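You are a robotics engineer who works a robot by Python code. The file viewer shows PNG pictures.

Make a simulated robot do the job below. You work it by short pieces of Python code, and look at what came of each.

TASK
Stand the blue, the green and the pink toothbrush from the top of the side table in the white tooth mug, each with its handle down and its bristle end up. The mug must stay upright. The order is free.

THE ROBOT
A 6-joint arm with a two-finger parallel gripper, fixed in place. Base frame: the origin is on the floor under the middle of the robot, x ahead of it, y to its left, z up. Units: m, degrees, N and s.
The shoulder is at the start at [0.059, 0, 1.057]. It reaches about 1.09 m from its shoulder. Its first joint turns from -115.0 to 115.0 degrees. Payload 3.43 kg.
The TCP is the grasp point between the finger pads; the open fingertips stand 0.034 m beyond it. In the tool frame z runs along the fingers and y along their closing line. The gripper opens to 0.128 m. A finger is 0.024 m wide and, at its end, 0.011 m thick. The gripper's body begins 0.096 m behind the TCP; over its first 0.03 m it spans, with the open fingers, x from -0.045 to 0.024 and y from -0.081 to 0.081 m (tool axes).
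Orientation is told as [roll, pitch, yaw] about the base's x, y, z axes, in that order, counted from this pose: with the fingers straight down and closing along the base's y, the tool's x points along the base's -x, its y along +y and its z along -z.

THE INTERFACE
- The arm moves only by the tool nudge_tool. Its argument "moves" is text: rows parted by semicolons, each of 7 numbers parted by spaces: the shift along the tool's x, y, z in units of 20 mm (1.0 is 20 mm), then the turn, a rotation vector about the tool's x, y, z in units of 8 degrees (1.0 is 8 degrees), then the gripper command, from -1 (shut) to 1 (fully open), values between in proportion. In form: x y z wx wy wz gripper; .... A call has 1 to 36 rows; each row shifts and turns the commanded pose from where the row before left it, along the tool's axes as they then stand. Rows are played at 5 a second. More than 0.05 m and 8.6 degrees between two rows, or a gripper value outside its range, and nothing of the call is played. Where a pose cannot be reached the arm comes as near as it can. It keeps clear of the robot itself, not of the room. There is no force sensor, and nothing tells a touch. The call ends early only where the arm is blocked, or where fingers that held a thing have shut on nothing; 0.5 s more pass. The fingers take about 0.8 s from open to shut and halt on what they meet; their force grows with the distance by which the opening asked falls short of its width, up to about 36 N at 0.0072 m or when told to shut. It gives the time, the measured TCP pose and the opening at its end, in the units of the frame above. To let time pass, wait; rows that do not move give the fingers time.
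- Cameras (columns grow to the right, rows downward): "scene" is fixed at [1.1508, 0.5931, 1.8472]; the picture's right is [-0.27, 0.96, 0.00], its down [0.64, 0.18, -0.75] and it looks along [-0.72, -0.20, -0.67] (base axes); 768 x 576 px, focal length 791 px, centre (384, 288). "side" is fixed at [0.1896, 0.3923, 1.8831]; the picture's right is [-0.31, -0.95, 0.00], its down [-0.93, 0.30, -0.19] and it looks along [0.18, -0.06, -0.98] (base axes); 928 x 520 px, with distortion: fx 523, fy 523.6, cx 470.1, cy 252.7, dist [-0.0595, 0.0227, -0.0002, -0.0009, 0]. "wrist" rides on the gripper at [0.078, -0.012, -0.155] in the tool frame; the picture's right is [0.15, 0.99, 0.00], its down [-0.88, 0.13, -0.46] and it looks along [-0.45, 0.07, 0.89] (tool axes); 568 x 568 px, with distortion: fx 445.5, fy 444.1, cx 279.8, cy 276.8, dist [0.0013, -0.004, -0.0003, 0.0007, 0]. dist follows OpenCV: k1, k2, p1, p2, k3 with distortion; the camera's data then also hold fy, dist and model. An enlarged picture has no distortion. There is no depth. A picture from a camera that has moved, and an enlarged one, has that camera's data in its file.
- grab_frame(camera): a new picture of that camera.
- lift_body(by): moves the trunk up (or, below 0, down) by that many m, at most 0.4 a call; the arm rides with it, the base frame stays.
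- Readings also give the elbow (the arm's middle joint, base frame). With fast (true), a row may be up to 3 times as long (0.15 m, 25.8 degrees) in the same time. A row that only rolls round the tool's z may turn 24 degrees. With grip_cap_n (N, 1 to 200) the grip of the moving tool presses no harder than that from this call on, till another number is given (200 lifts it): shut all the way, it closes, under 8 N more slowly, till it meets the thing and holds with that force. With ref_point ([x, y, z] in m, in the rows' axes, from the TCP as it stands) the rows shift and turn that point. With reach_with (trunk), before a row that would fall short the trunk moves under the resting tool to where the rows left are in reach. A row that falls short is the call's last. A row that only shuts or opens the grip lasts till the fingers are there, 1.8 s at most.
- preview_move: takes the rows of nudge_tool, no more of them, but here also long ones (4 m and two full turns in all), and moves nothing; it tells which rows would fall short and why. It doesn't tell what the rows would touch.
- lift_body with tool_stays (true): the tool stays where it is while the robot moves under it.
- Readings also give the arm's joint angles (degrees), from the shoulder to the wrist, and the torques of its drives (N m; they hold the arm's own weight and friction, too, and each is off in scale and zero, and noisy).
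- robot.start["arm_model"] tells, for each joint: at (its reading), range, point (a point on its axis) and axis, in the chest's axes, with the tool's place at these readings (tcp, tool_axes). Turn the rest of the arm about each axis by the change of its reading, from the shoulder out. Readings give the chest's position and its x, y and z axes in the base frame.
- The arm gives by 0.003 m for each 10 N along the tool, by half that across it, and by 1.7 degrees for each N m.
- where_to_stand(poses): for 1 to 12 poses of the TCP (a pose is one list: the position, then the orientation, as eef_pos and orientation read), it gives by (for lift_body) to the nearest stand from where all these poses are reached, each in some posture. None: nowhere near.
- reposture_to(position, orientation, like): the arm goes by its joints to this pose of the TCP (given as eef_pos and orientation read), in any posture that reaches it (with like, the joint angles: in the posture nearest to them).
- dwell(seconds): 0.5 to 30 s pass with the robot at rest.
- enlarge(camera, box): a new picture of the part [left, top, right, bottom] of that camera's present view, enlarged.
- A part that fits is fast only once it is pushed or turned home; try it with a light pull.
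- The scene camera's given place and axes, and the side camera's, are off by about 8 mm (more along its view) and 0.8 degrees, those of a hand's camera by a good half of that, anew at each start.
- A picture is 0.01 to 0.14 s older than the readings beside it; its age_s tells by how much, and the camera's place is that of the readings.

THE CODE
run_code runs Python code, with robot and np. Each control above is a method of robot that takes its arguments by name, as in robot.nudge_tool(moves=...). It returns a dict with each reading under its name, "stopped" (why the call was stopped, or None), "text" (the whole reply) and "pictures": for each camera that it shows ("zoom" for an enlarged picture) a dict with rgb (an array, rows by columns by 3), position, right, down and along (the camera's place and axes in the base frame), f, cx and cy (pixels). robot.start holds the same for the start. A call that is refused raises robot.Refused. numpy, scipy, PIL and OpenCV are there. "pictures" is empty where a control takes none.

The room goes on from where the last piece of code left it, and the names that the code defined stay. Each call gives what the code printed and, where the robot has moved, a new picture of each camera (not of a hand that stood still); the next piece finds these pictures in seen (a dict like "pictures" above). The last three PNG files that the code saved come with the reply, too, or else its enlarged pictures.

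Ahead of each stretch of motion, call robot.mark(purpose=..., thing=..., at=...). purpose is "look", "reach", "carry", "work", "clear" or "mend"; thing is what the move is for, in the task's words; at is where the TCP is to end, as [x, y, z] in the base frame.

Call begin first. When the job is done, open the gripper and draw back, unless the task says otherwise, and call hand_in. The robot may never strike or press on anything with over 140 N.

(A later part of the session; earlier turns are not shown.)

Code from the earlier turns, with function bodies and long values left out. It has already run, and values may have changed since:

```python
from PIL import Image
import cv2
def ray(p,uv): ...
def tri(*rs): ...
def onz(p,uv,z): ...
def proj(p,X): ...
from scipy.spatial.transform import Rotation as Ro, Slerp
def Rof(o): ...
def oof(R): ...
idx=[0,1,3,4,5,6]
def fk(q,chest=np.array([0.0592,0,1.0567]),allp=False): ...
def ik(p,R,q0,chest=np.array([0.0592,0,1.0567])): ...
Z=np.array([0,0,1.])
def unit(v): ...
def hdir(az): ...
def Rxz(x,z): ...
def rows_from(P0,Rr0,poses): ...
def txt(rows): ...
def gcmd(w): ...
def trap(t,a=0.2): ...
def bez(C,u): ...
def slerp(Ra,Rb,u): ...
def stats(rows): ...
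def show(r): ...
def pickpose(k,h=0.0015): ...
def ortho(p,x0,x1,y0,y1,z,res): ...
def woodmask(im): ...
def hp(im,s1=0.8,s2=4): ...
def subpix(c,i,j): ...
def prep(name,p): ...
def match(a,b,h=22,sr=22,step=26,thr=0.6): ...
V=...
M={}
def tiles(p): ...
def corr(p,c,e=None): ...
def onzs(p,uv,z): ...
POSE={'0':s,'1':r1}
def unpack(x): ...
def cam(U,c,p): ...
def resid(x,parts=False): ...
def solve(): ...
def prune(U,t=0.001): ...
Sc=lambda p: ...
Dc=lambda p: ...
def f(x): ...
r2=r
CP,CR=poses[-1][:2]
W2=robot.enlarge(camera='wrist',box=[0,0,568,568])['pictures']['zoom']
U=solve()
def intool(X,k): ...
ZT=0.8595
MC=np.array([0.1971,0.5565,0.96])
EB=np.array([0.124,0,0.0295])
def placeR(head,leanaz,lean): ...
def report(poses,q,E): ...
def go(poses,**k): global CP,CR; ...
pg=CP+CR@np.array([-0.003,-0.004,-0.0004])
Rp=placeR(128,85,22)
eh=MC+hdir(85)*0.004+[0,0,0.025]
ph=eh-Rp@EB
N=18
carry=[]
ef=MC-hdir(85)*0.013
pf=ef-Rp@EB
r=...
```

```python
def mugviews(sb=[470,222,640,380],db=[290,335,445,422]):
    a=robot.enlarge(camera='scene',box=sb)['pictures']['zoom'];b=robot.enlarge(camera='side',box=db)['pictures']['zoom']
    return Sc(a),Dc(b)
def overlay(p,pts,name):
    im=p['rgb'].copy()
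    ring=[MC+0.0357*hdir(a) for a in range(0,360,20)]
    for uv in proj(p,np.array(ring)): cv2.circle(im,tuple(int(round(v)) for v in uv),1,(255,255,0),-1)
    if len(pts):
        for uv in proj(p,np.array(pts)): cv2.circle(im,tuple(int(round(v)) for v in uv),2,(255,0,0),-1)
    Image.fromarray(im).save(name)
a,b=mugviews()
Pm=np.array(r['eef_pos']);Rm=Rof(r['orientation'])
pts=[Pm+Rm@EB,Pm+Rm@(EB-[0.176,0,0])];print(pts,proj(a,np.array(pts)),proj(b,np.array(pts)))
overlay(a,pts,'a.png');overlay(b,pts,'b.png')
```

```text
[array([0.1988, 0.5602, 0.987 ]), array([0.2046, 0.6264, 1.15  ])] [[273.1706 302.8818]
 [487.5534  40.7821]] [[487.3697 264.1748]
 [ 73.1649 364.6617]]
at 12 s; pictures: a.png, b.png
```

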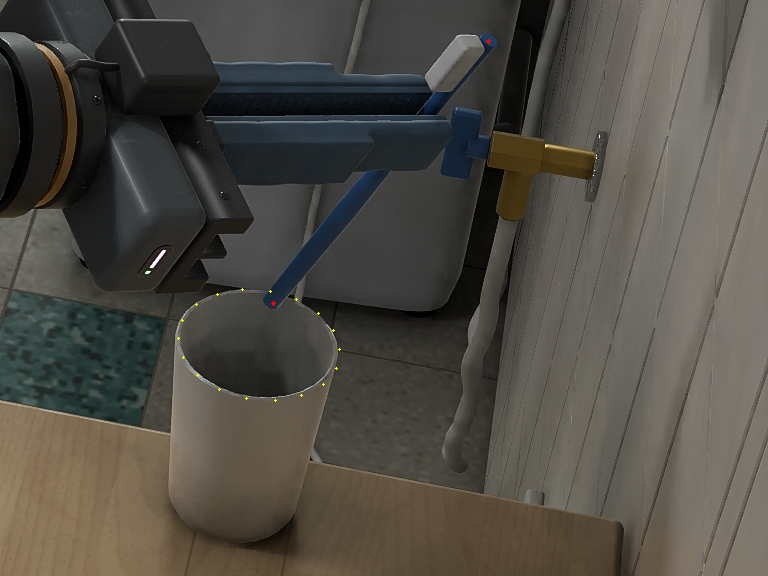

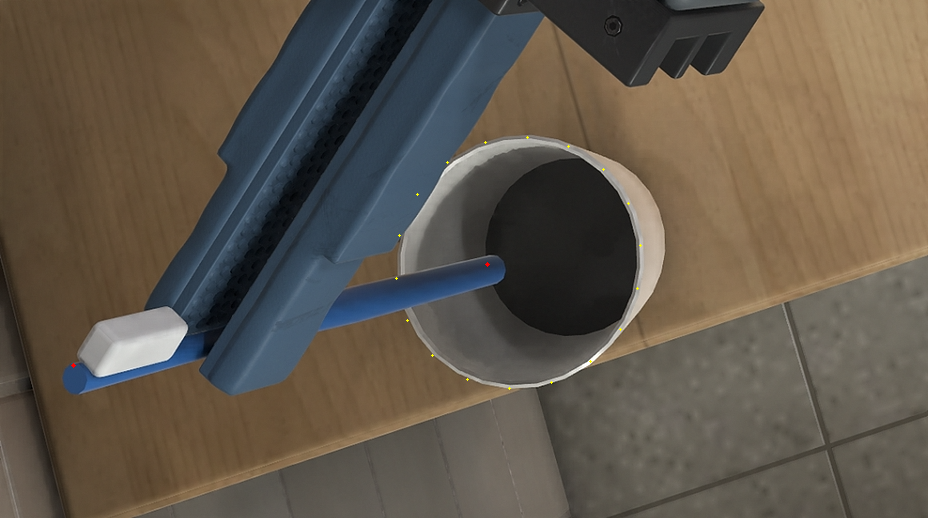

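```python
def finger_pts(p,R,w):
    pts=[]
    for sy in (-1,1):
        for z in np.linspace(-0.09,0.034,32):
            t=0.011 if z>0.0 else 0.018
            for y in np.linspace(0,t,4):
                for x in (-0.012,-0.006,0,0.006,0.012): pts.append([x,sy*(w/2+y),z])
    return p+np.array(pts)@R.T
def rimclear(p,R,w):
    F=finger_pts(p,R,w);return np.min(np.hypot(np.linalg.norm(F[:,:2]-MC[:2],axis=1)-0.035,F[:,2]-MC[2]))
off=np.array([0.0005,-0.0005,0.0015])
print('finger-rim clearance',rimclear(pf,Rp,0.03))
N=8;ins=[]
for i in range(1,N+1):
    u=float(trap(i/N,0.3));ins.append((CP+(pf-off-CP)*u,Rp,-1))
stats(rows_from(CP,CR,ins));report(ins[-1:],r['joint angles'],EB)
if rimclear(pf,Rp,0.03)>0.005:
    robot.mark(purpose='carry',thing='blue toothbrush',at=[float(v) for v in pf])
    r=go(ins)
    if not r['stopped'] and np.linalg.norm(np.array(r['eef_pos'])-pf)<0.003:
        robot.mark(purpose='clear',thing='blue toothbrush',at=[float(v) for v in pf])
        r=go([(CP,CR,gcmd(0.03))])
    a,b=mugviews([460,265,610,378],[300,335,455,422]);overlay(a,[],'a.png');overlay(b,[],'b.png')
```

```text
finger-rim clearance 0.012979992711899535
8 rows; max step 0.020659021366744683 max turn 6.8302090008880866e-15
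tcp [0.217 0.568 0.994] end [0.195 0.544 0.87 ] wr [0.365 0.378 1.065] cam [0.321 0.412 0.945] [ -51.   29.  121.   93.   69. -133.] 0.0
{'stopped': None, 'time': 13.5, 'eef_pos': [0.2193, 0.569, 0.9942], 'orientation': [41.0, -67.9, 84.9], 'gripper_width': 0.0098, 'joint angles': [-51.0, 28.8, 0.0, 120.3, 92.4, 69.2, -132.8], 'joint torques': [0.16, -25.21, -0.85, -7.43, 0.44, 0.94, 0.19], 'chest position': [0.0592, -0.0001, 1.0567]}
cmd [0.2169 0.568  0.9938] err mm [2.367  0.9695 0.3697] fk err [2.053  1.7251 0.5805] deg [-0.0946  0.066   0.0417]
{'stopped': None, 'time': 14.3, 'eef_pos': [0.2194, 0.5687, 0.994], 'orientation': [40.9, -67.9, 84.9], 'gripper_width': 0.03, 'joint angles': [-51.0, 28.8, 0.0, 120.3, 92.4, 69.2, -132.8], 'joint torques': [-0.32, -25.04, -1.4, -7.76, 0.57, 0.95, 0.11], 'chest position': [0.0592, -0.0001, 1.0567]}
cmd [0.2169 0.568  0.9938] err mm [2.467  0.6695 0.1697] fk err [2.053  1.7251 0.5805] deg [-0.0979  0.0286 -0.051 ]
at 14 s; pictures: scene, wrist, side, a.png, b.png
```

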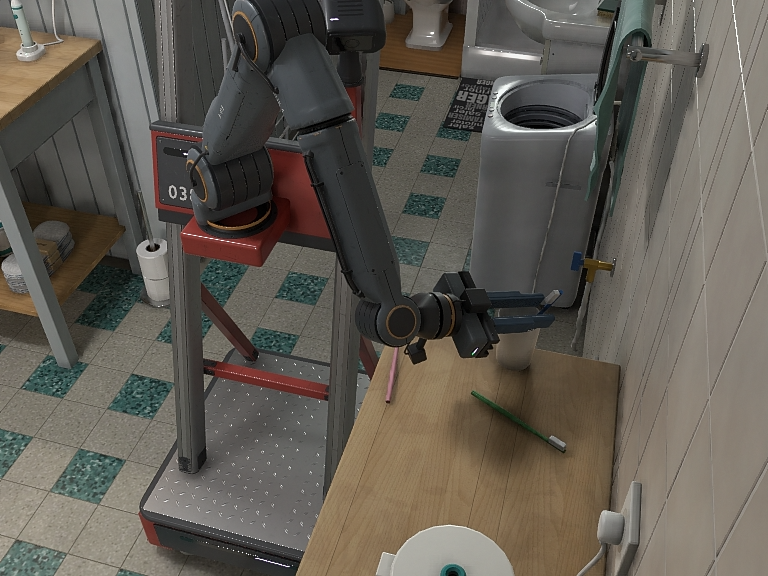

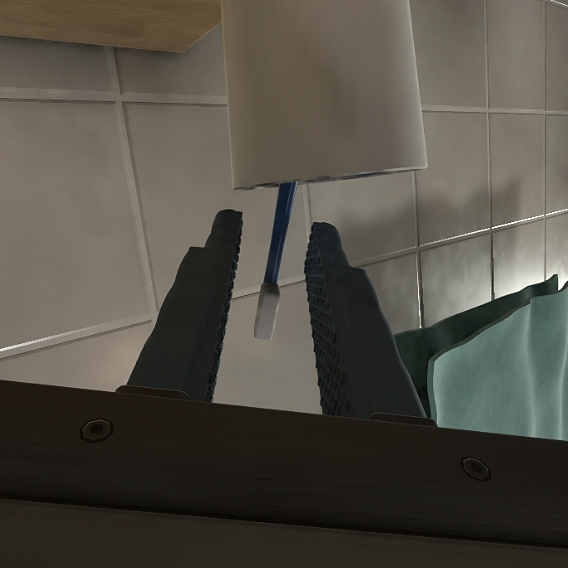

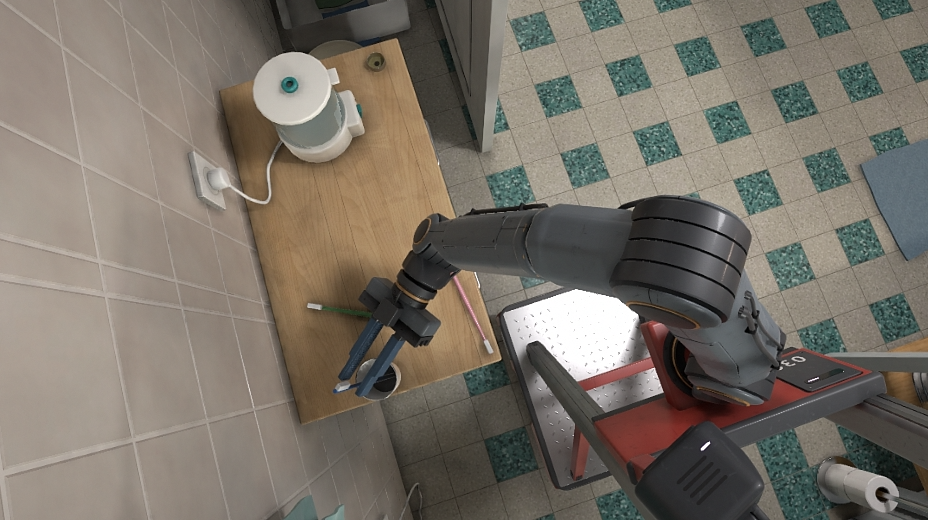

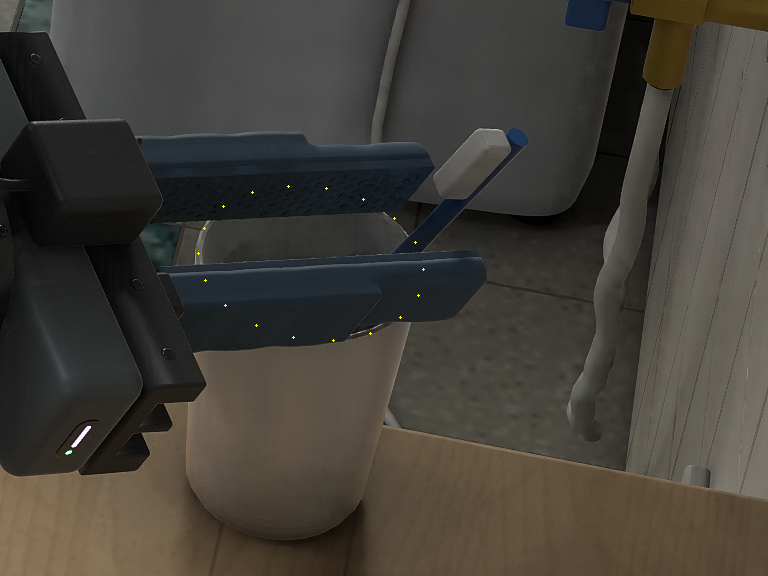

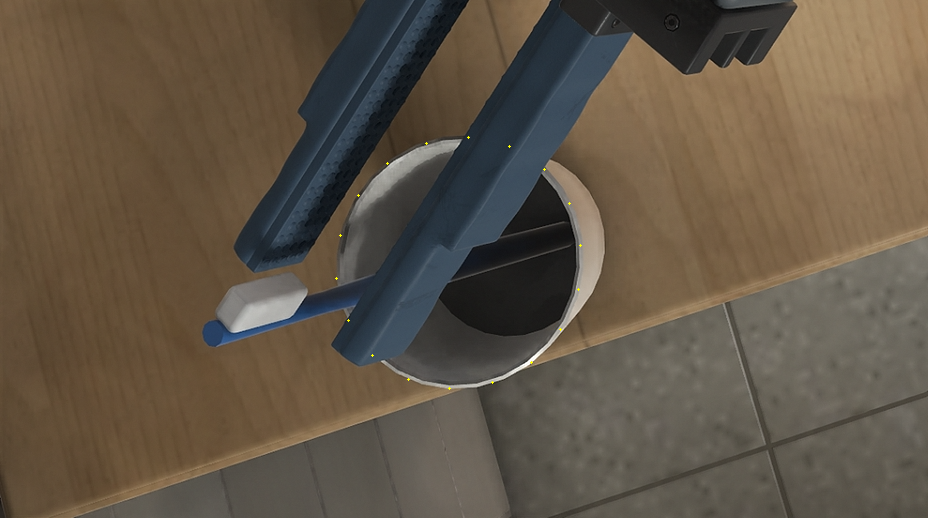

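```python
def plane_n(p,uv1,uv2): return unit(np.cross(ray(p,uv1)[1],ray(p,uv2)[1]))
def brush3d(a,b,ta,tb,sa,sb):
    T,e=tri(ray(a,ta),ray(b,tb));d=unit(np.cross(plane_n(a,ta,sa),plane_n(b,tb,sb)));d*=np.sign(d[2])
    E=T-0.176*d;print('tip',T,'res',e[0],'end',E,'end-rel',E-MC,'lean',np.degrees(np.arccos(d[2])),'az',np.degrees(np.arctan2(d[1],d[0])));return E,T
IN={}
IN['blue']=brush3d(a,b,(517,135),(212,334),(408,250),(565,233))
def boxpts(x,y,z,st=0.008):
    g=[np.linspace(l,h,max(2,int((h-l)/st)+1)) for l,h in (x,y,z)]
    return np.array(np.meshgrid(*g)).reshape(3,-1).T
BODY=np.vstack([boxpts((-0.026,0.026),(-0.083,0.083),(-0.165,-0.096)),boxpts((-0.06,0),(-0.022,0.022),(-0.16,-0.10)),boxpts((0.03,0.11),(-0.035,0.012),(-0.2,-0.14)),boxpts((-0.05,0.05),(-0.05,0.05),(-0.30,-0.165))])
def segd(X,A,B):
    t=np.clip((X-A)@(B-A)/((B-A)@(B-A)),0,1);return np.linalg.norm(X-A-t[:,None]*(B-A),axis=1)
def clear(poses,E=None,w=None):
    for p,R,g in poses:
        ww=max(0.01,(g+1)*0.064) if w is None else w
        X=np.vstack([finger_pts(p,R,ww),p+BODY@R.T])
        dm=np.hypot(np.maximum(np.linalg.norm(X[:,:2]-MC[:2],axis=1)-0.036,0),np.maximum(X[:,2]-MC[2],0)).min()
        t='tcp %s mug %.3f table %.3f wall %.3f '%(p.round(3),dm,X[:,2].min()-ZT,0.735-X[:,1].max())+' '.join('%s %.3f'%(k,segd(X,*v).min()-0.005) for k,v in IN.items())
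        if E is not None:
            B=p+(E-np.outer(np.linspace(0,0.176,60),[1,0,0]))@R.T
            rw=0.028+0.006*np.clip((B[:,2]-0.865)/0.095,0,1)
            dw=np.hypot(np.linalg.norm(B[:,:2]-MC[:2],axis=1)-rw,np.maximum(B[:,2]-MC[2],0)).min()-0.005
            t+=' | end %s mugwall %.3f '%(B[0].round(3),dw)+' '.join('%s %.3f'%(k,segd(B,*v).min()-0.0105) for k,v in IN.items())
        print(t)
SG=0.125
p4,R4=pickpose('green',0.03)
N=17;tr=[]
for i in range(1,N+1):
    u=float(trap(i/N,0.2));v=float(trap((i-2)/(N-3),0.2))
    tr.append((bez([CP,CP-0.11*CR[:,2]+[0,0,0.01],p4+[0,-0.02,0.09],p4],u),slerp(CR,R4,v),gcmd(0.03 if i<6 else 0.045)))
stats(rows_from(CP,CR,tr));clear(tr);clear([(*pickpose('green'),gcmd(0.045))]);report(tr[::4],r['joint angles'],EB)
```

```text
tip [0.1986 0.6122 1.0287] res 0.0002903303229962028 end [0.196  0.5379 0.8692] end-rel [-0.0011 -0.0186 -0.0908] lean 24.965516452093702 az 88.0359127940703
17 rows; max step 0.017975493709766265 max turn 7.741811193715222
tcp [0.219 0.565 0.995] mug 0.012 table 0.065 wall 0.125 blue 0.009
tcp [0.225 0.558 0.999] mug 0.014 table 0.068 wall 0.133 blue 0.013
tcp [0.236 0.549 1.004] mug 0.019 table 0.077 wall 0.142 blue 0.023
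tcp [0.25  0.541 1.009] mug 0.025 table 0.092 wall 0.150 blue 0.036
tcp [0.264 0.538 1.013] mug 0.032 table 0.112 wall 0.155 blue 0.045
tcp [0.277 0.538 1.014] mug 0.034 table 0.116 wall 0.155 blue 0.049
tcp [0.29  0.542 1.013] mug 0.036 table 0.113 wall 0.154 blue 0.055
tcp [0.302 0.549 1.01 ] mug 0.038 table 0.108 wall 0.152 blue 0.062
tcp [0.313 0.558 1.005] mug 0.044 table 0.102 wall 0.148 blue 0.071
tcp [0.323 0.568 0.998] mug 0.053 table 0.095 wall 0.138 blue 0.080
tcp [0.332 0.578 0.989] mug 0.063 table 0.086 wall 0.127 blue 0.090
tcp [0.339 0.589 0.977] mug 0.072 table 0.076 wall 0.114 blue 0.088
tcp [0.344 0.599 0.963] mug 0.079 table 0.065 wall 0.091 blue 0.072
tcp [0.348 0.607 0.948] mug 0.086 table 0.052 wall 0.072 blue 0.062
tcp [0.35  0.612 0.935] mug 0.091 table 0.041 wall 0.059 blue 0.061
tcp [0.35  0.615 0.926] mug 0.088 table 0.033 wall 0.053 blue 0.062
tcp [0.35  0.615 0.924] mug 0.086 table 0.030 wall 0.053 blue 0.063
tcp [0.35  0.615 0.895] mug 0.070 table 0.001 wall 0.053 blue 0.063
tcp [0.219 0.565 0.995] end [0.198 0.541 0.872] wr [0.367 0.376 1.066] cam [0.323 0.41  0.946] [ -51.   28.  121.   92.   69. -133.] 0.0
tcp [0.264 0.538 1.013] end [0.244 0.494 0.895] wr [0.388 0.35  1.124] cam [0.352 0.366 0.998] [ -47.   22.  121.   83.   61. -118.] 0.0
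tcp [0.313 0.558 1.005] end [0.287 0.471 0.915] wr [0.376 0.418 1.204] cam [0.351 0.383 1.079] [-53.  19. 111.  52.  43. -70.] 0.0
tcp [0.344 0.599 0.963] end [0.299 0.49  0.916] wr [0.358 0.554 1.21 ] cam [0.329 0.473 1.109] [-62.  31.  91.  10.  51. -14.] 0.0
tcp [0.35  0.615 0.924] end [0.295 0.504 0.894] wr [0.35  0.615 1.174] cam [0.316 0.521 1.089] [-65.  40.  81.   0.  59.   1.] 0.0
at 14 s; pictures: none, as the robot has not moved
```

```python
off=np.array([0.0017,0.0006,0.0006])
def shifted(poses,off):
    n=len(poses);return [(p-off*min(1,(i+1)/(0.6*n)),R,g) for i,(p,R,g) in enumerate(poses)]
robot.mark(purpose='reach',thing='green toothbrush',at=[float(v) for v in pickpose('green')[0]])
r=go(shifted(tr,off));r4=r
```

```text
{'stopped': None, 'time': 18.0, 'eef_pos': [0.3495, 0.6152, 0.924], 'orientation': [0.1, 0.2, 63.6], 'gripper_width': 0.0453, 'joint angles': [-64.6, 39.5, 0.0, 81.3, 0.1, 59.3, 0.8], 'joint torques': [-0.49, -32.72, -1.34, -10.47, -0.13, -0.01, 0.1], 'chest position': [0.0591, -0.0, 1.0567]}
cmd [0.3482 0.6148 0.9229] err mm [1.2805 0.356  1.1   ] fk err [ 2.3252 -0.2712  1.1441] deg [-0.1346  0.1785  0.0204]
at 18 s; pictures: scene, wrist, side
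```

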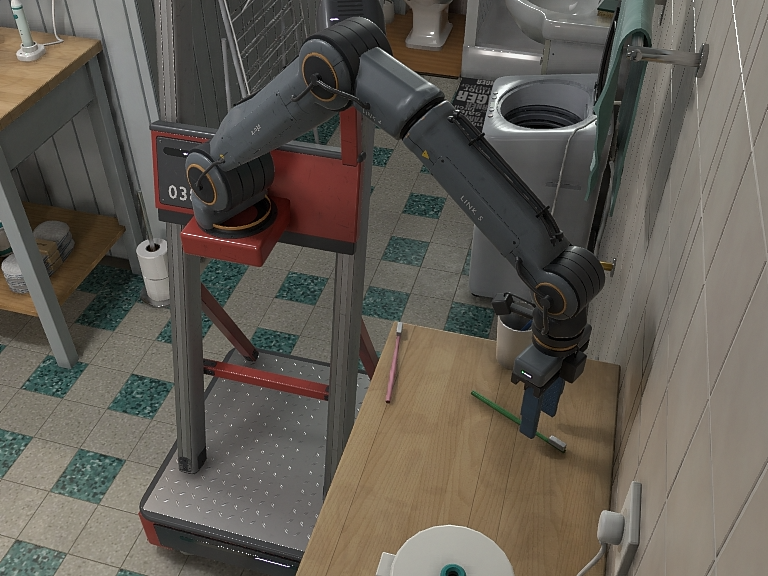

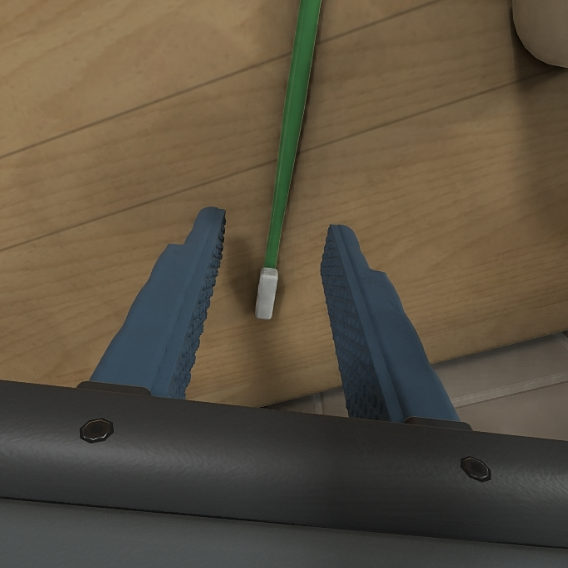

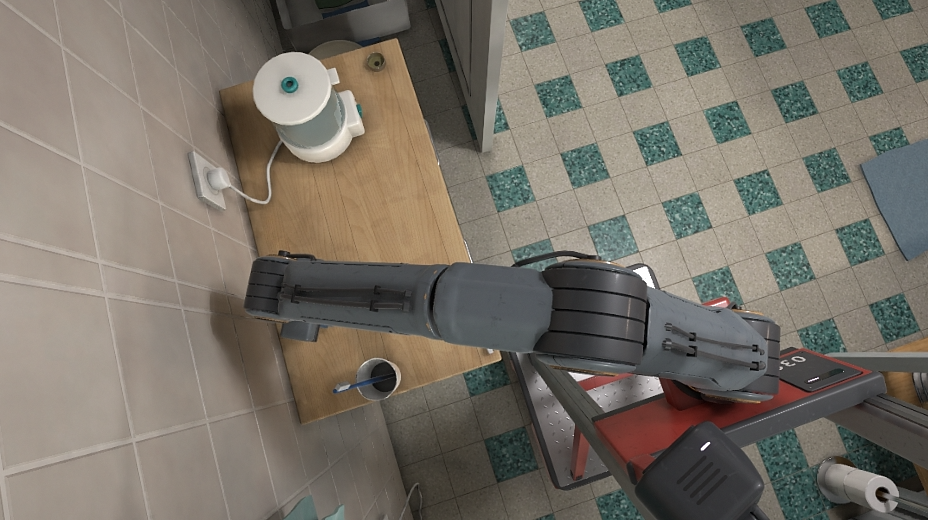

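```python
W4=robot.enlarge(camera='wrist',box=[0,0,568,568])['pictures']['zoom']
POSE['4']=r4;V['W4']=('w4',W4);prep('W4',W4)
for bb in ('W1','W2','Dg','Sg','Db'):
    m=match('W4',bb)
    if len(m)>3: M['W4',bb]=m
prune(U,0.003);U=solve()
h4=r4['eef_pos'][2]+U['e']['4'][2]-0.034-U['zt'];print('tip height',h4,[(k,len(v)) for k,v in M.items() if k[0]=='W4'])
print(intool(onzs(cam(U,'w4',seen['wrist']),[(311,2),(290,140),(271,266)],U['zt']+0.005),'4'))
def plan_place(head,foot,rim,zf=0.873):
    F=np.r_[MC[:2]+foot,zf];T=np.r_[MC[:2]+rim,0.96];a=unit(T-F)
    R=placeR(head,np.degrees(np.arctan2(a[1],a[0])),np.degrees(np.arccos(a[2])));print('lean',np.degrees(np.arccos(a[2])))
    return F,R
EB=np.array([0.125,0,0.030])
Fg,Rg=plan_place(148,(-0.007,0.008),(-0.0215,0.0))
pg,_=pickpose('green',0.001)
eh=MC+[-0.018,0.0,0.022];ph=eh-Rg@EB;pf=Fg-Rg@EB
N=20;carry=[]
for i in range(1,N+1):
    u=float(trap(i/N,0.2));v=float(trap((i-1.5)/(N-1.5),0.17))
    carry.append((bez([pg,pg+[0,0,0.16],ph+[0.10,-0.015,0.015],ph],u),slerp(R4,Rg,v),-1))
stats(rows_from(pg,R4,carry));clear(carry,EB);report(carry[::3],r['joint angles'],EB)
ins=[(ph+(pf-ph)*float(trap(i/8,0.3)),Rg,-1) for i in range(1,9)]
clear(ins,EB);clear([(pf,Rg,gcmd(0.026))],EB);report(ins[-1:],[-50,30,0,110,80,90,-140],EB)
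print(robot.preview_move(moves=txt(rows_from(CP,CR,[(pg,R4,0)]+carry+ins)))['text'])
a,b=mugviews([460,265,610,378],[300,335,455,422]);overlay(b,IN['blue'],'b.png')
```

```text
{'s': array([ 0.0001,  0.0039, -0.0032,  0.0052,  0.0035,  0.0009]), 'd': array([-0.0027,  0.0008,  0.0065, -0.0022,  0.0037, -0.006 ]), 'w': array([0.0014, 0.0005, 0.0013, 0.001 , 0.007 , 0.0002]), 'zt': np.float64(0.859811367393148), 'grid': array([0.4233, 0.0571, 0.3004, 0.0033]), 'dl': np.float64(0.0009368179658065485), 'e': {'0': array([-0.0009, -0.0001,  0.    , -0.0002,  0.0006,  0.0006]), '1': array([ 0.0002, -0.0003,  0.0012,  0.0006,  0.    , -0.0002]), '2': array([ 0.0004,  0.001 , -0.0006,  0.0002,  0.0006, -0.0004]), '4': array([-0.0001, -0.0003, -0.0003, -0.0006, -0.0002,  0.0007])}}
sd zt 0.0004420053466607397
{'prior': 0.76, 'W1zw': 0.19, 'W1fz1': 0.53, 'W1Sb': 0.28, 'W1Sg': 0.29, 'W1Db': 0.25, 'W1Dg': 0.25, 'W1Dp': 0.37, 'zwSb': 0.32, 'zwDb': 0.14, 'SbDb': 0.16, 'SgDg': 0.44, 'SpDg': 0.25, 'SpDp': 0.18, 'W2W1': 0.21, 'W2zw': 0.18, 'W2fz1': 0.14, 'W2Sb': 0.19, 'W2Db': 0.21, 'W2Dg': 0.1, 'W2Sg': 0.69, 'W4W1': 0.33, 'W4W2': 0.2, 'W4Dg': 0.26, 'W4Sg': 0.67, 'floorS0': 0.41, 'floorD0': 0.32, 'floorD1': 0.26, 'floorW0': 0.79, 'fing': 0.76}
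[ 0.  -0.5 -0.2  0.3  0.6  0.5 -0.2  1.  -1.1 -0.3 -0.6  0.3  0.9 -0.4
 -0.9 -0.2  0.1  1.4 -1.8  1.4 -1.  -0.5  0.  -0.1 -0.8 -0.6]
tip height 0.029924974834341644 [(('W4', 'W1'), 11), (('W4', 'W2'), 15), (('W4', 'Dg'), 50), (('W4', 'Sg'), 73)]
[[ 0.0969  0.      0.0593]
 [ 0.0415  0.0004  0.0591]
 [-0.0242  0.0009  0.0588]]
lean 10.777349361776878
20 rows; max step 0.025412454890271913 max turn 7.773392591082499
tcp [0.35  0.615 0.898] mug 0.071 table 0.005 wall 0.053 blue 0.063 | end [0.294 0.503 0.868] mugwall 0.077 blue 0.094
tcp [0.35  0.615 0.909] mug 0.077 table 0.016 wall 0.054 blue 0.062 | end [0.294 0.503 0.879] mugwall 0.077 blue 0.094
tcp [0.349 0.614 0.927] mug 0.086 table 0.033 wall 0.061 blue 0.061 | end [0.297 0.502 0.893] mugwall 0.078 blue 0.099
tcp [0.347 0.611 0.95 ] mug 0.098 table 0.055 wall 0.071 blue 0.062 | end [0.3   0.499 0.91 ] mugwall 0.081 blue 0.106
tcp [0.343 0.606 0.975] mug 0.094 table 0.078 wall 0.086 blue 0.077 | end [0.304 0.495 0.924] mugwall 0.084 blue 0.112
tcp [0.338 0.6   0.997] mug 0.092 table 0.100 wall 0.104 blue 0.097 | end [0.307 0.491 0.936] mugwall 0.084 blue 0.115
tcp [0.332 0.592 1.018] mug 0.087 table 0.120 wall 0.117 blue 0.106 | end [0.309 0.488 0.946] mugwall 0.082 blue 0.114
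tcp [0.324 0.584 1.036] mug 0.085 table 0.138 wall 0.124 blue 0.098 | end [0.308 0.487 0.954] mugwall 0.080 blue 0.109
tcp [0.315 0.576 1.052] mug 0.087 table 0.155 wall 0.130 blue 0.088 | end [0.305 0.486 0.961] mugwall 0.078 blue 0.099
tcp [0.304 0.567 1.067] mug 0.091 table 0.171 wall 0.135 blue 0.080 | end [0.3   0.486 0.966] mugwall 0.076 blue 0.090
tcp [0.293 0.558 1.079] mug 0.097 table 0.184 wall 0.142 blue 0.077 | end [0.293 0.488 0.971] mugwall 0.072 blue 0.084
tcp [0.28  0.55  1.089] mug 0.104 table 0.196 wall 0.148 blue 0.077 | end [0.283 0.492 0.974] mugwall 0.066 blue 0.080
tcp [0.267 0.543 1.097] mug 0.111 table 0.207 wall 0.155 blue 0.079 | end [0.272 0.497 0.977] mugwall 0.057 blue 0.078
tcp [0.252 0.536 1.103] mug 0.116 table 0.204 wall 0.161 blue 0.078 | end [0.258 0.504 0.979] mugwall 0.045 blue 0.076
tcp [0.236 0.532 1.107] mug 0.123 table 0.194 wall 0.166 blue 0.075 | end [0.242 0.513 0.98 ] mugwall 0.030 blue 0.072
tcp [0.22  0.529 1.109] mug 0.128 table 0.183 wall 0.170 blue 0.075 | end [0.224 0.524 0.981] mugwall 0.017 blue 0.055
tcp [0.205 0.528 1.109] mug 0.130 table 0.170 wall 0.173 blue 0.077 | end [0.206 0.536 0.981] mugwall 0.019 blue 0.039
tcp [0.193 0.528 1.109] mug 0.131 table 0.159 wall 0.174 blue 0.081 | end [0.191 0.547 0.982] mugwall 0.027 blue 0.029
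tcp [0.186 0.529 1.108] mug 0.131 table 0.153 wall 0.173 blue 0.084 | end [0.182 0.554 0.982] mugwall 0.024 blue 0.026
tcp [0.184 0.529 1.108] mug 0.128 table 0.151 wall 0.173 blue 0.085 | end [0.179 0.556 0.982] mugwall 0.022 blue 0.025
tcp [0.35  0.615 0.898] end [0.294 0.503 0.868] wr [0.35  0.615 1.149] cam [0.316 0.521 1.063] [-65.  41.  82.   0.  57.   1.] 0.0
tcp [0.347 0.611 0.95 ] end [0.3   0.499 0.91 ] wr [0.353 0.586 1.2  ] cam [0.325 0.497 1.105] [-63.  35.  86.   5.  55.  -8.] 0.0
tcp [0.332 0.592 1.018] end [0.309 0.488 0.946] wr [0.367 0.498 1.248] cam [0.352 0.437 1.131] [-58.  23.  97.  26.  47. -40.] 0.0
tcp [0.304 0.567 1.067] end [0.3   0.486 0.966] wr [0.384 0.421 1.255] cam [0.372 0.396 1.126] [-52.  16. 107.  51.  51. -78.] 0.0
tcp [0.267 0.543 1.097] end [0.272 0.497 0.977] wr [0.397 0.374 1.229] cam [0.379 0.385 1.098] [ -48.   15.  113.   69.   64. -109.] 0.0
tcp [0.22  0.529 1.109] end [0.224 0.524 0.981] wr [0.399 0.368 1.18 ] cam [0.366 0.412 1.059] [ -47.   18.  116.   78.   79. -133.] 0.0
tcp [0.186 0.529 1.108] end [0.182 0.554 0.982] wr [0.396 0.394 1.134] cam [0.347 0.458 1.029] [ -49.   24.  114.   80.   91. -148.] 0.0
tcp [0.184 0.53  1.104] mug 0.127 table 0.147 wall 0.173 blue 0.081 | end [0.18  0.557 0.978] mugwall 0.019 blue 0.023
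tcp [0.186 0.531 1.091] mug 0.115 table 0.135 wall 0.172 blue 0.072 | end [0.181 0.558 0.966] mugwall 0.014 blue 0.018
tcp [0.188 0.532 1.073] mug 0.096 table 0.116 wall 0.171 blue 0.059 | end [0.183 0.559 0.947] mugwall 0.012 blue 0.009
tcp [0.189 0.533 1.053] mug 0.076 table 0.096 wall 0.169 blue 0.049 | end [0.185 0.56  0.928] mugwall 0.011 blue 0.003
tcp [0.191 0.535 1.034] mug 0.057 table 0.077 wall 0.168 blue 0.040 | end [0.187 0.562 0.908] mugwall 0.010 blue 0.001
tcp [0.193 0.536 1.015] mug 0.038 table 0.058 wall 0.166 blue 0.031 | end [0.188 0.563 0.889] mugwall 0.008 blue 0.002
tcp [0.195 0.537 1.003] mug 0.025 table 0.046 wall 0.165 blue 0.025 | end [0.19  0.564 0.877] mugwall 0.008 blue 0.003
tcp [0.195 0.537 0.999] mug 0.021 table 0.042 wall 0.165 blue 0.024 | end [0.19  0.564 0.873] mugwall 0.007 blue 0.003
tcp [0.195 0.537 0.999] mug 0.021 table 0.042 wall 0.158 blue 0.017 | end [0.19  0.564 0.873] mugwall 0.007 blue 0.003
tcp [0.195 0.537 0.999] end [0.19  0.564 0.873] wr [0.407 0.405 1.022] cam [0.357 0.469 0.917] [ -49.   38.  113.   80.   90. -160.] 0.0
every row is in reach
at 18 s; pictures: scene, wrist, side, b.png
```

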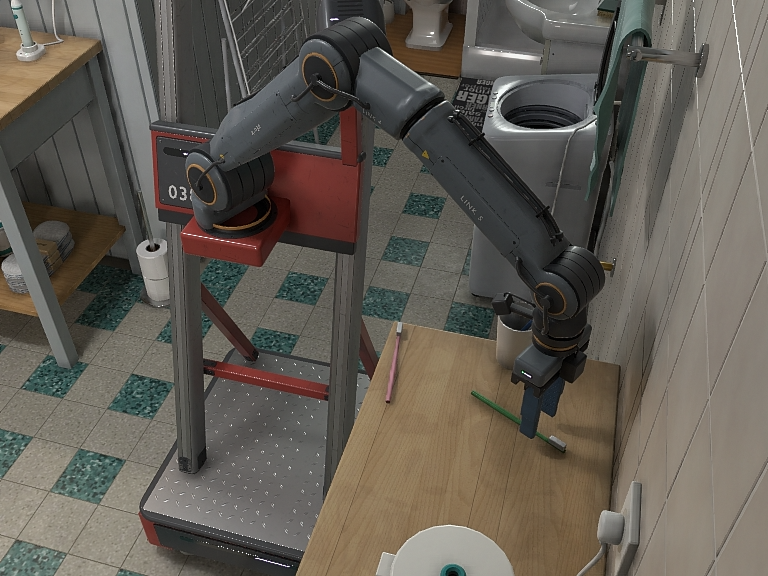

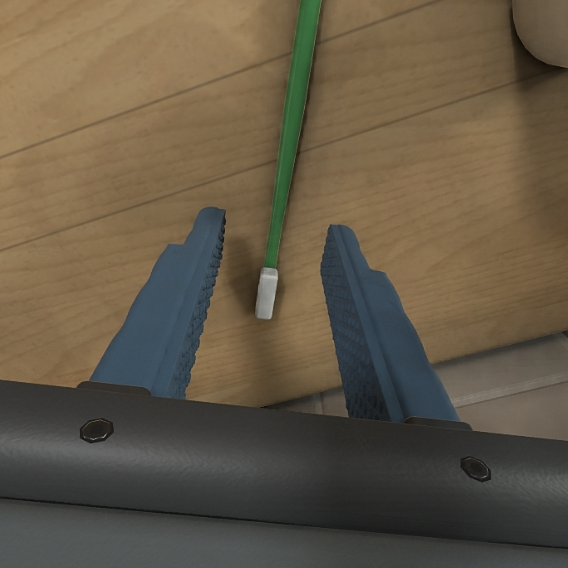

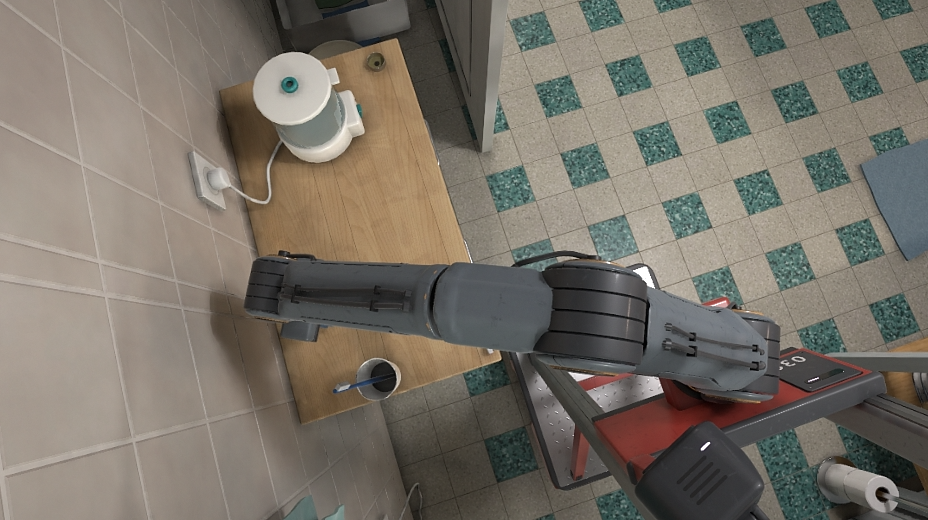

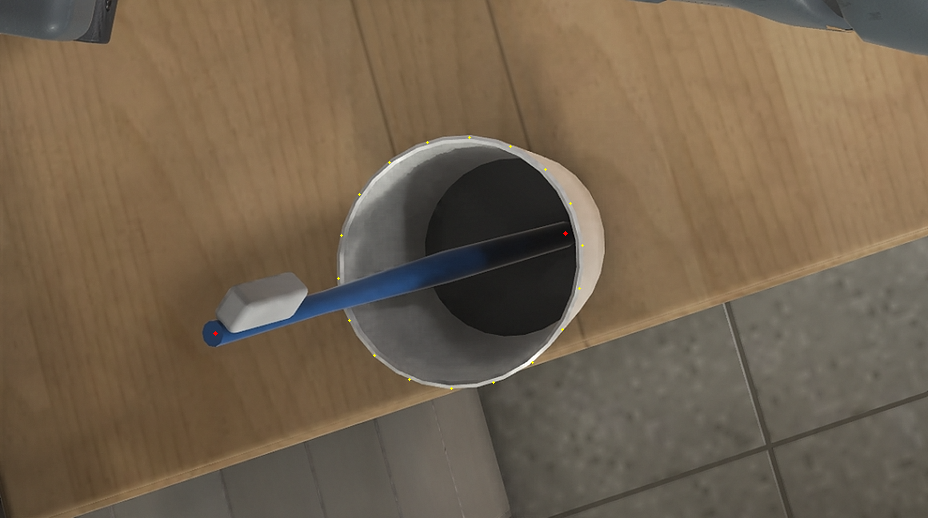

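```python
Fg,Rg=plan_place(148,(-0.010,0.008),(-0.020,0.001))
eh=MC+[-0.018,0.001,0.024];ph=eh-Rg@EB;pf=Fg-Rg@EB
pg=CP+CR@np.array([0,0.0006,h4-0.0009])
down=[(CP+(pg-CP)*u,CR,gcmd(w)) for u,w in ((0.3,0.045),(0.75,0.04),(1,0.03))]+[(pg,CR,-1)]
N=20;carry=[]
for i in range(1,N+1):
    u=float(trap(i/N,0.2));v=float(trap((i-1.5)/(N-1.5),0.17))
    carry.append((bez([pg,pg+[0,0,0.16],ph-off+[0.10,-0.015,0.018],ph-off],u),slerp(R4,Rg,v),-1))
stats(rows_from(pg,R4,carry))
robot.mark(purpose='reach',thing='green toothbrush',at=[float(v) for v in pg+off])
r=go(down,grip_cap_n=22)
if 0.005<r['gripper_width']<0.013 and not r['stopped']:
    robot.mark(purpose='carry',thing='green toothbrush',at=[float(v) for v in pf])
    r=go(carry)
    a,b=mugviews([430,200,640,380],[300,335,455,422])
    Pm=np.array(r['eef_pos']);Rm=Rof(r['orientation'])
    pts=[Pm+Rm@EB,Pm+Rm@(EB-[0.176,0,0])];print(pts,proj(a,np.array(pts)),proj(b,np.array(pts)))
    overlay(a,pts+list(IN['blue']),'a.png');overlay(b,pts+list(IN['blue']),'b.png')
```

```text
lean 7.986762273708815
20 rows; max step 0.0255674258010997 max turn 7.767371286657994
{'stopped': None, 'time': 20.2, 'eef_pos': [0.3468, 0.6159, 0.8952], 'orientation': [0.1, -0.1, 63.8], 'gripper_width': 0.0099, 'joint angles': [-64.8, 41.2, 0.0, 82.7, 0.1, 56.0, 1.0], 'joint torques': [-0.54, -31.85, -1.41, -10.88, -0.12, 0.04, 0.11], 'chest position': [0.0592, -0.0, 1.0567]}
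cmd [0.3477 0.6151 0.8939] err mm [-0.8822  0.789   1.325 ] fk err [ 0.5332 -0.1599  0.789 ] deg [0.134  0.0453 0.2206]
{'stopped': None, 'time': 24.6, 'eef_pos': [0.1902, 0.5302, 1.1097], 'orientation': [-66.7, -82.2, -145.1], 'gripper_width': 0.0098, 'joint angles': [-49.2, 26.0, 0.0, 113.4, 81.3, 93.3, -147.1], 'joint torques': [-0.41, -24.05, -1.89, -9.11, 0.82, 0.96, 0.17], 'chest position': [0.0591, -0.0001, 1.0567]}
cmd [0.1886 0.5311 1.1088] err mm [ 1.6252 -0.8664  0.8698] fk err [ 1.4201 -0.4335  1.6696] deg [-0.1172  0.146  -0.0025]
[array([0.1787, 0.5558, 0.9842]), array([0.1591, 0.5421, 1.1586])] [[346.3127 312.7811]
 [367.2446   4.3798]] [[465.3789 328.4764]
 [415.8589 448.8735]]
at 25 s; pictures: scene, wrist, side, a.png, b.png
```

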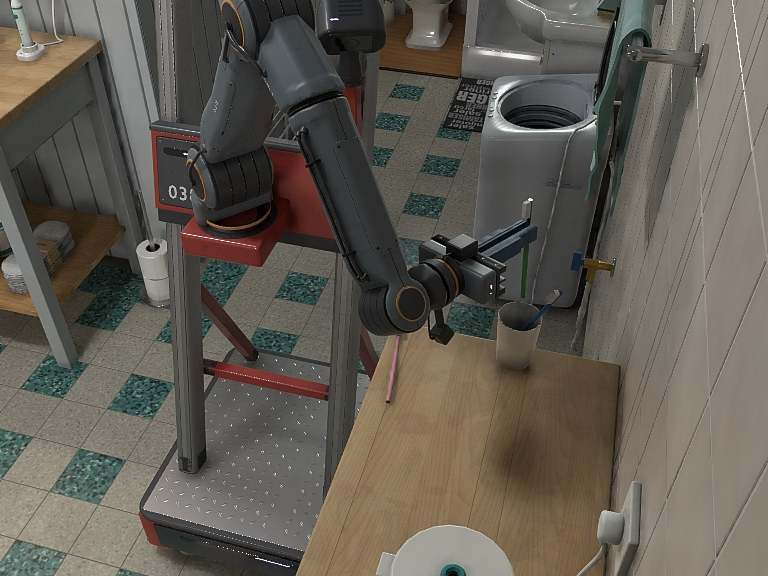

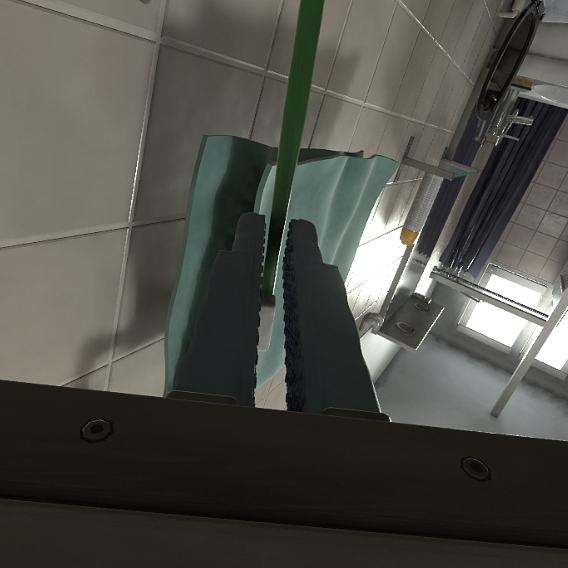

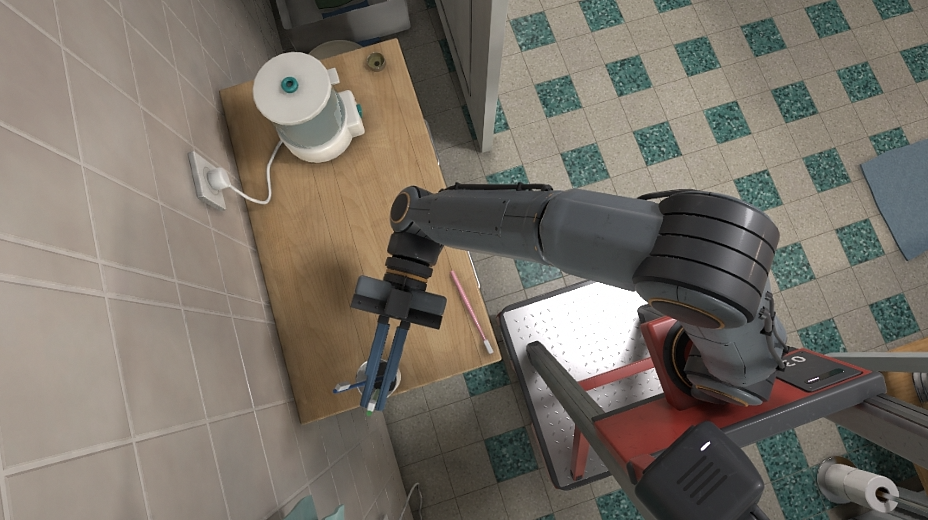

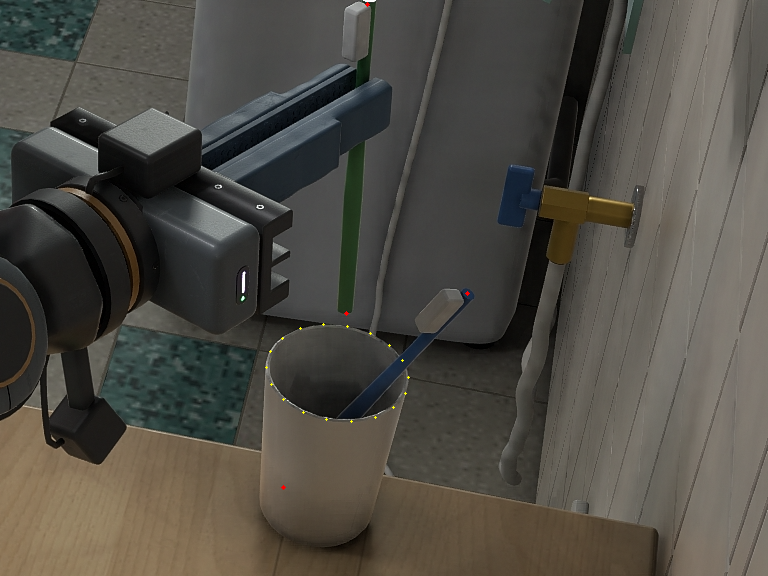

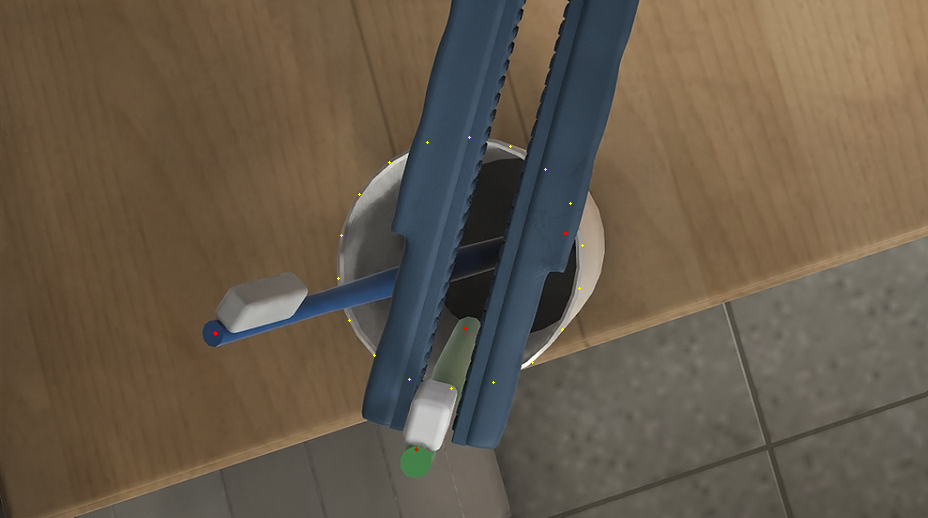

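```python
pf=pf+[0.0008,0.0005,-0.0005]
N=8;ins=[(CP+(pf-off-CP)*float(trap(i/N,0.3)),Rg,-1) for i in range(1,N+1)]
robot.mark(purpose='carry',thing='green toothbrush',at=[float(v) for v in pf])
r=go(ins)
if not r['stopped'] and np.linalg.norm(np.array(r['eef_pos'])-pf)<0.0035:
    robot.mark(purpose='clear',thing='green toothbrush',at=[float(v) for v in pf])
    r=go([(CP,CR,gcmd(0.03))])
a,b=mugviews([460,255,620,378],[300,335,455,422]);overlay(a,IN['blue'],'a.png');overlay(b,IN['blue'],'b.png')
```

```text
{'stopped': None, 'time': 26.5, 'eef_pos': [0.198, 0.5399, 0.9988], 'orientation': [-66.8, -82.3, -145.0], 'gripper_width': 0.0098, 'joint angles': [-49.1, 38.9, 0.0, 111.7, 80.7, 91.7, -158.1], 'joint torques': [0.15, -28.12, -1.3, -6.41, 0.56, 1.11, 0.18], 'chest position': [0.0592, -0.0, 1.0567]}
cmd [0.1974 0.5386 0.9973] err mm [0.6252 1.3336 1.4698] fk err [1.16  0.441 1.455] deg [-0.1634  0.2357 -0.0015]
{'stopped': None, 'time': 27.0, 'eef_pos': [0.1982, 0.5389, 0.9983], 'orientation': [-66.7, -82.3, -145.1], 'gripper_width': 0.03, 'joint angles': [-49.1, 38.8, 0.0, 111.7, 80.7, 91.7, -158.0], 'joint torques': [-0.01, -29.36, -1.72, -6.76, 0.59, 1.26, 0.11], 'chest position': [0.0592, -0.0001, 1.0567]}
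cmd [0.1974 0.5386 0.9973] err mm [0.8252 0.3336 0.9698] fk err [1.2258 0.417  2.3255] deg [-0.1744  0.228  -0.0024]
at 27 s; pictures: scene, wrist, side, a.png, b.png
```

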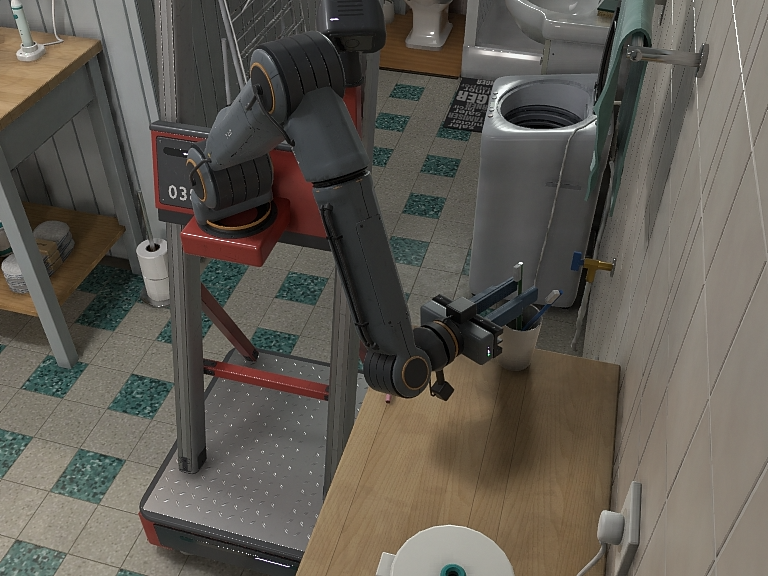

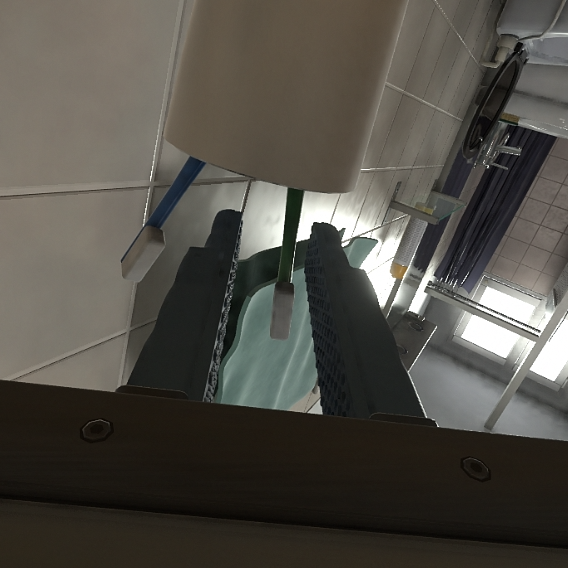

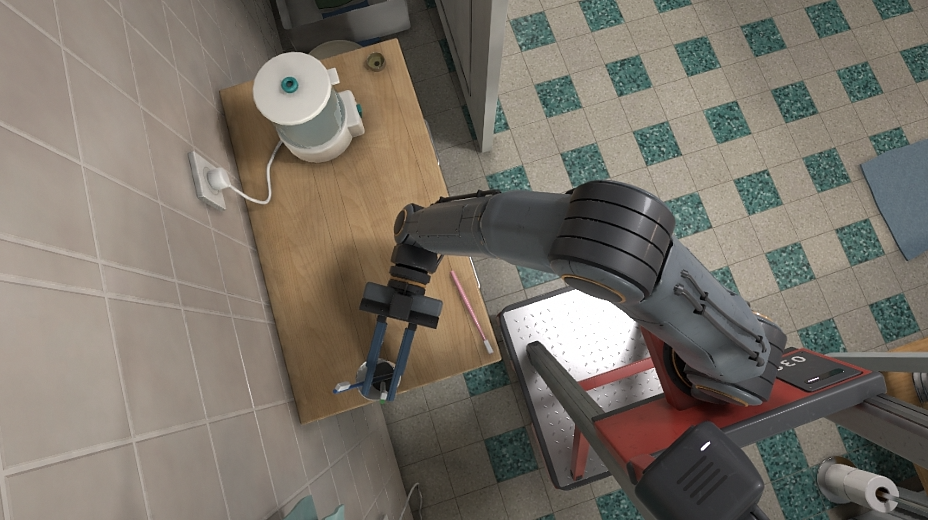

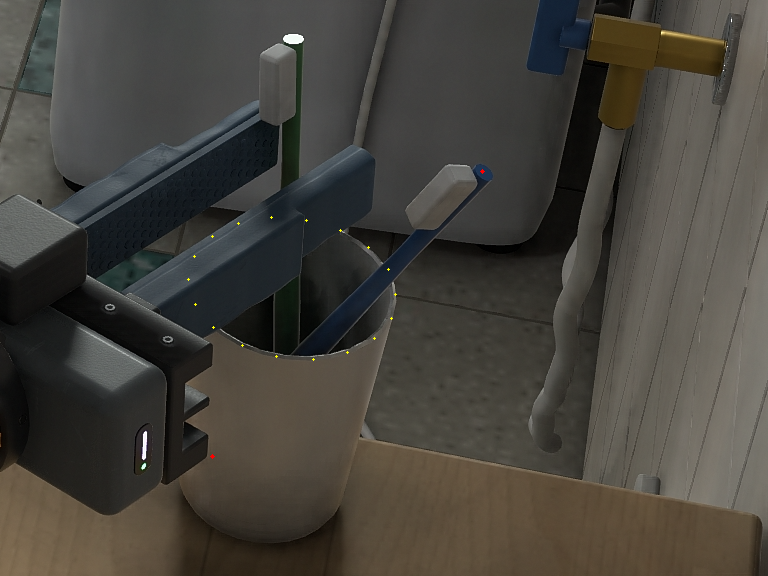

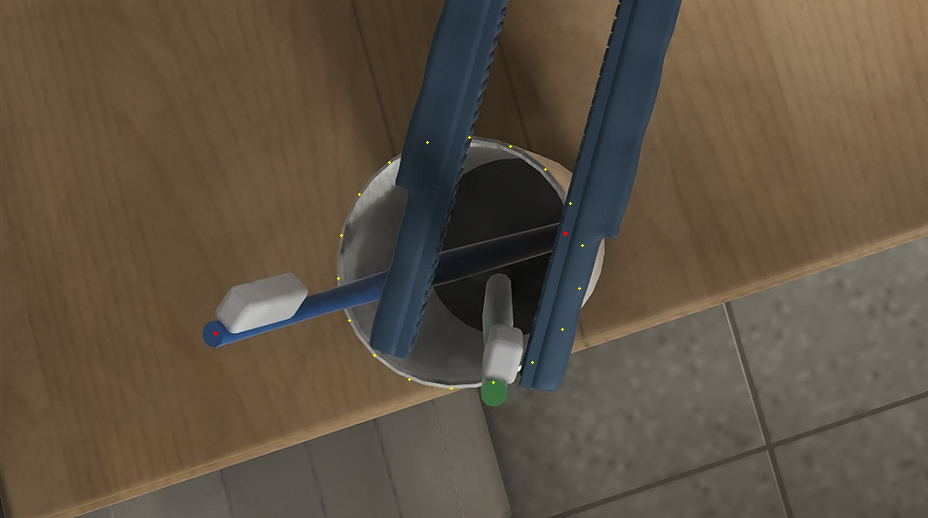

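```python
a,b=mugviews([460,255,620,378],[300,335,455,422])
IN['green']=brush3d(a,b,(293,39),(494,392),(286,340),(499,285))
T=tri(ray(a,(293,39)),ray(b,(494,392)))[0];E=onzs(b,(499,286),T[2]-0.173)[0];print(E,E-MC);IN['green']=(E,T)
off=np.array([0.0010,0.0002,0.0011])
p5,R5=pickpose('pink',0.03)
P0=CP+off
N=16;tr=[]
for i in range(1,N+1):
    u=float(trap(i/N,0.2));v=float(trap((i-2)/(N-2),0.18))
    tr.append((bez([P0,P0-0.11*CR[:,2]+[0,0,0.008],p5+[0.02,0.02,0.07],p5],u),slerp(CR,R5,v),gcmd(0.03 if i<7 else 0.045)))
stats(rows_from(P0,CR,tr));clear(tr);clear([(*pickpose('pink'),gcmd(0.045))]);report(tr[::3],r['joint angles'],EB)
print(robot.preview_move(moves=txt(rows_from(P0,CR,tr+[(*pickpose('pink'),0)])))['text'])
overlay(b,list(IN['blue'])+list(IN['green']),'b.png')
```

```text
tip [0.1616 0.5427 1.0401] res 0.00024016474867782464 end [0.1864 0.5629 0.8671] end-rel [-0.0107  0.0064 -0.0929] lean 10.49135691164405 az -140.85552708373098
[0.1865 0.5631 0.8671] [-0.0106  0.0066 -0.0929]
16 rows; max step 0.020623610249863415 max turn 7.989439902424337
tcp [0.202 0.537 0.999] mug 0.023 table 0.037 wall 0.157 blue 0.013 green 0.001
tcp [0.211 0.53  1.   ] mug 0.024 table 0.038 wall 0.164 blue 0.016 green 0.009
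tcp [0.224 0.518 1.002] mug 0.025 table 0.043 wall 0.176 blue 0.030 green 0.026
tcp [0.237 0.502 1.003] mug 0.027 table 0.056 wall 0.193 blue 0.048 green 0.044
tcp [0.247 0.485 1.002] mug 0.029 table 0.075 wall 0.210 blue 0.066 green 0.058
tcp [0.252 0.468 1.   ] mug 0.037 table 0.096 wall 0.229 blue 0.082 green 0.069
tcp [0.255 0.451 0.997] mug 0.046 table 0.103 wall 0.240 blue 0.092 green 0.079
tcp [0.256 0.434 0.992] mug 0.057 table 0.096 wall 0.252 blue 0.105 green 0.090
tcp [0.254 0.418 0.986] mug 0.068 table 0.087 wall 0.262 blue 0.115 green 0.103
tcp [0.25  0.403 0.978] mug 0.081 table 0.078 wall 0.271 blue 0.124 green 0.116
tcp [0.246 0.389 0.969] mug 0.095 table 0.069 wall 0.279 blue 0.131 green 0.129
tcp [0.241 0.378 0.958] mug 0.108 table 0.058 wall 0.285 blue 0.136 green 0.126
tcp [0.235 0.368 0.945] mug 0.115 table 0.047 wall 0.289 blue 0.140 green 0.115
tcp [0.231 0.362 0.933] mug 0.110 table 0.038 wall 0.290 blue 0.143 green 0.108
tcp [0.229 0.359 0.926] mug 0.103 table 0.032 wall 0.291 blue 0.144 green 0.106
tcp [0.228 0.358 0.924] mug 0.101 table 0.030 wall 0.291 blue 0.145 green 0.105
tcp [0.228 0.358 0.895] mug 0.087 table 0.001 wall 0.291 blue 0.136 green 0.105
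tcp [0.202 0.537 0.999] end [0.191 0.562 0.873] wr [0.414 0.404 1.013] cam [0.359 0.467 0.91 ] [ -49.   39.  112.   80.   92. -158.] 0.0
tcp [0.237 0.502 1.003] end [0.238 0.524 0.876] wr [0.451 0.377 1.042] cam [0.405 0.436 0.933] [ -44.   36.  111.   72.   91. -157.] 0.0
tcp [0.255 0.451 0.997] end [0.302 0.463 0.878] wr [0.45  0.359 1.127] cam [0.442 0.403 1.002] [ -43.   26.  112.   54.   80. -156.] 0.0
tcp [0.25  0.403 0.978] end [0.337 0.411 0.884] wr [0.389 0.35  1.181] cam [0.425 0.381 1.058] [ -47.   16.  119.   37.   66. -152.] 0.0
tcp [0.235 0.368 0.945] end [0.35  0.38  0.889] wr [0.29  0.35  1.189] cam [0.368 0.377 1.085] [ -57.    8.  128.   17.   48. -140.] 0.0
tcp [0.228 0.358 0.924] end [0.352 0.376 0.894] wr [0.228 0.358 1.174] cam [0.325 0.385 1.088] [ -65.    7.  133.    0.   40. -123.] 0.0
every row is in reach
at 27 s; pictures: scene, wrist, side, b.png
```

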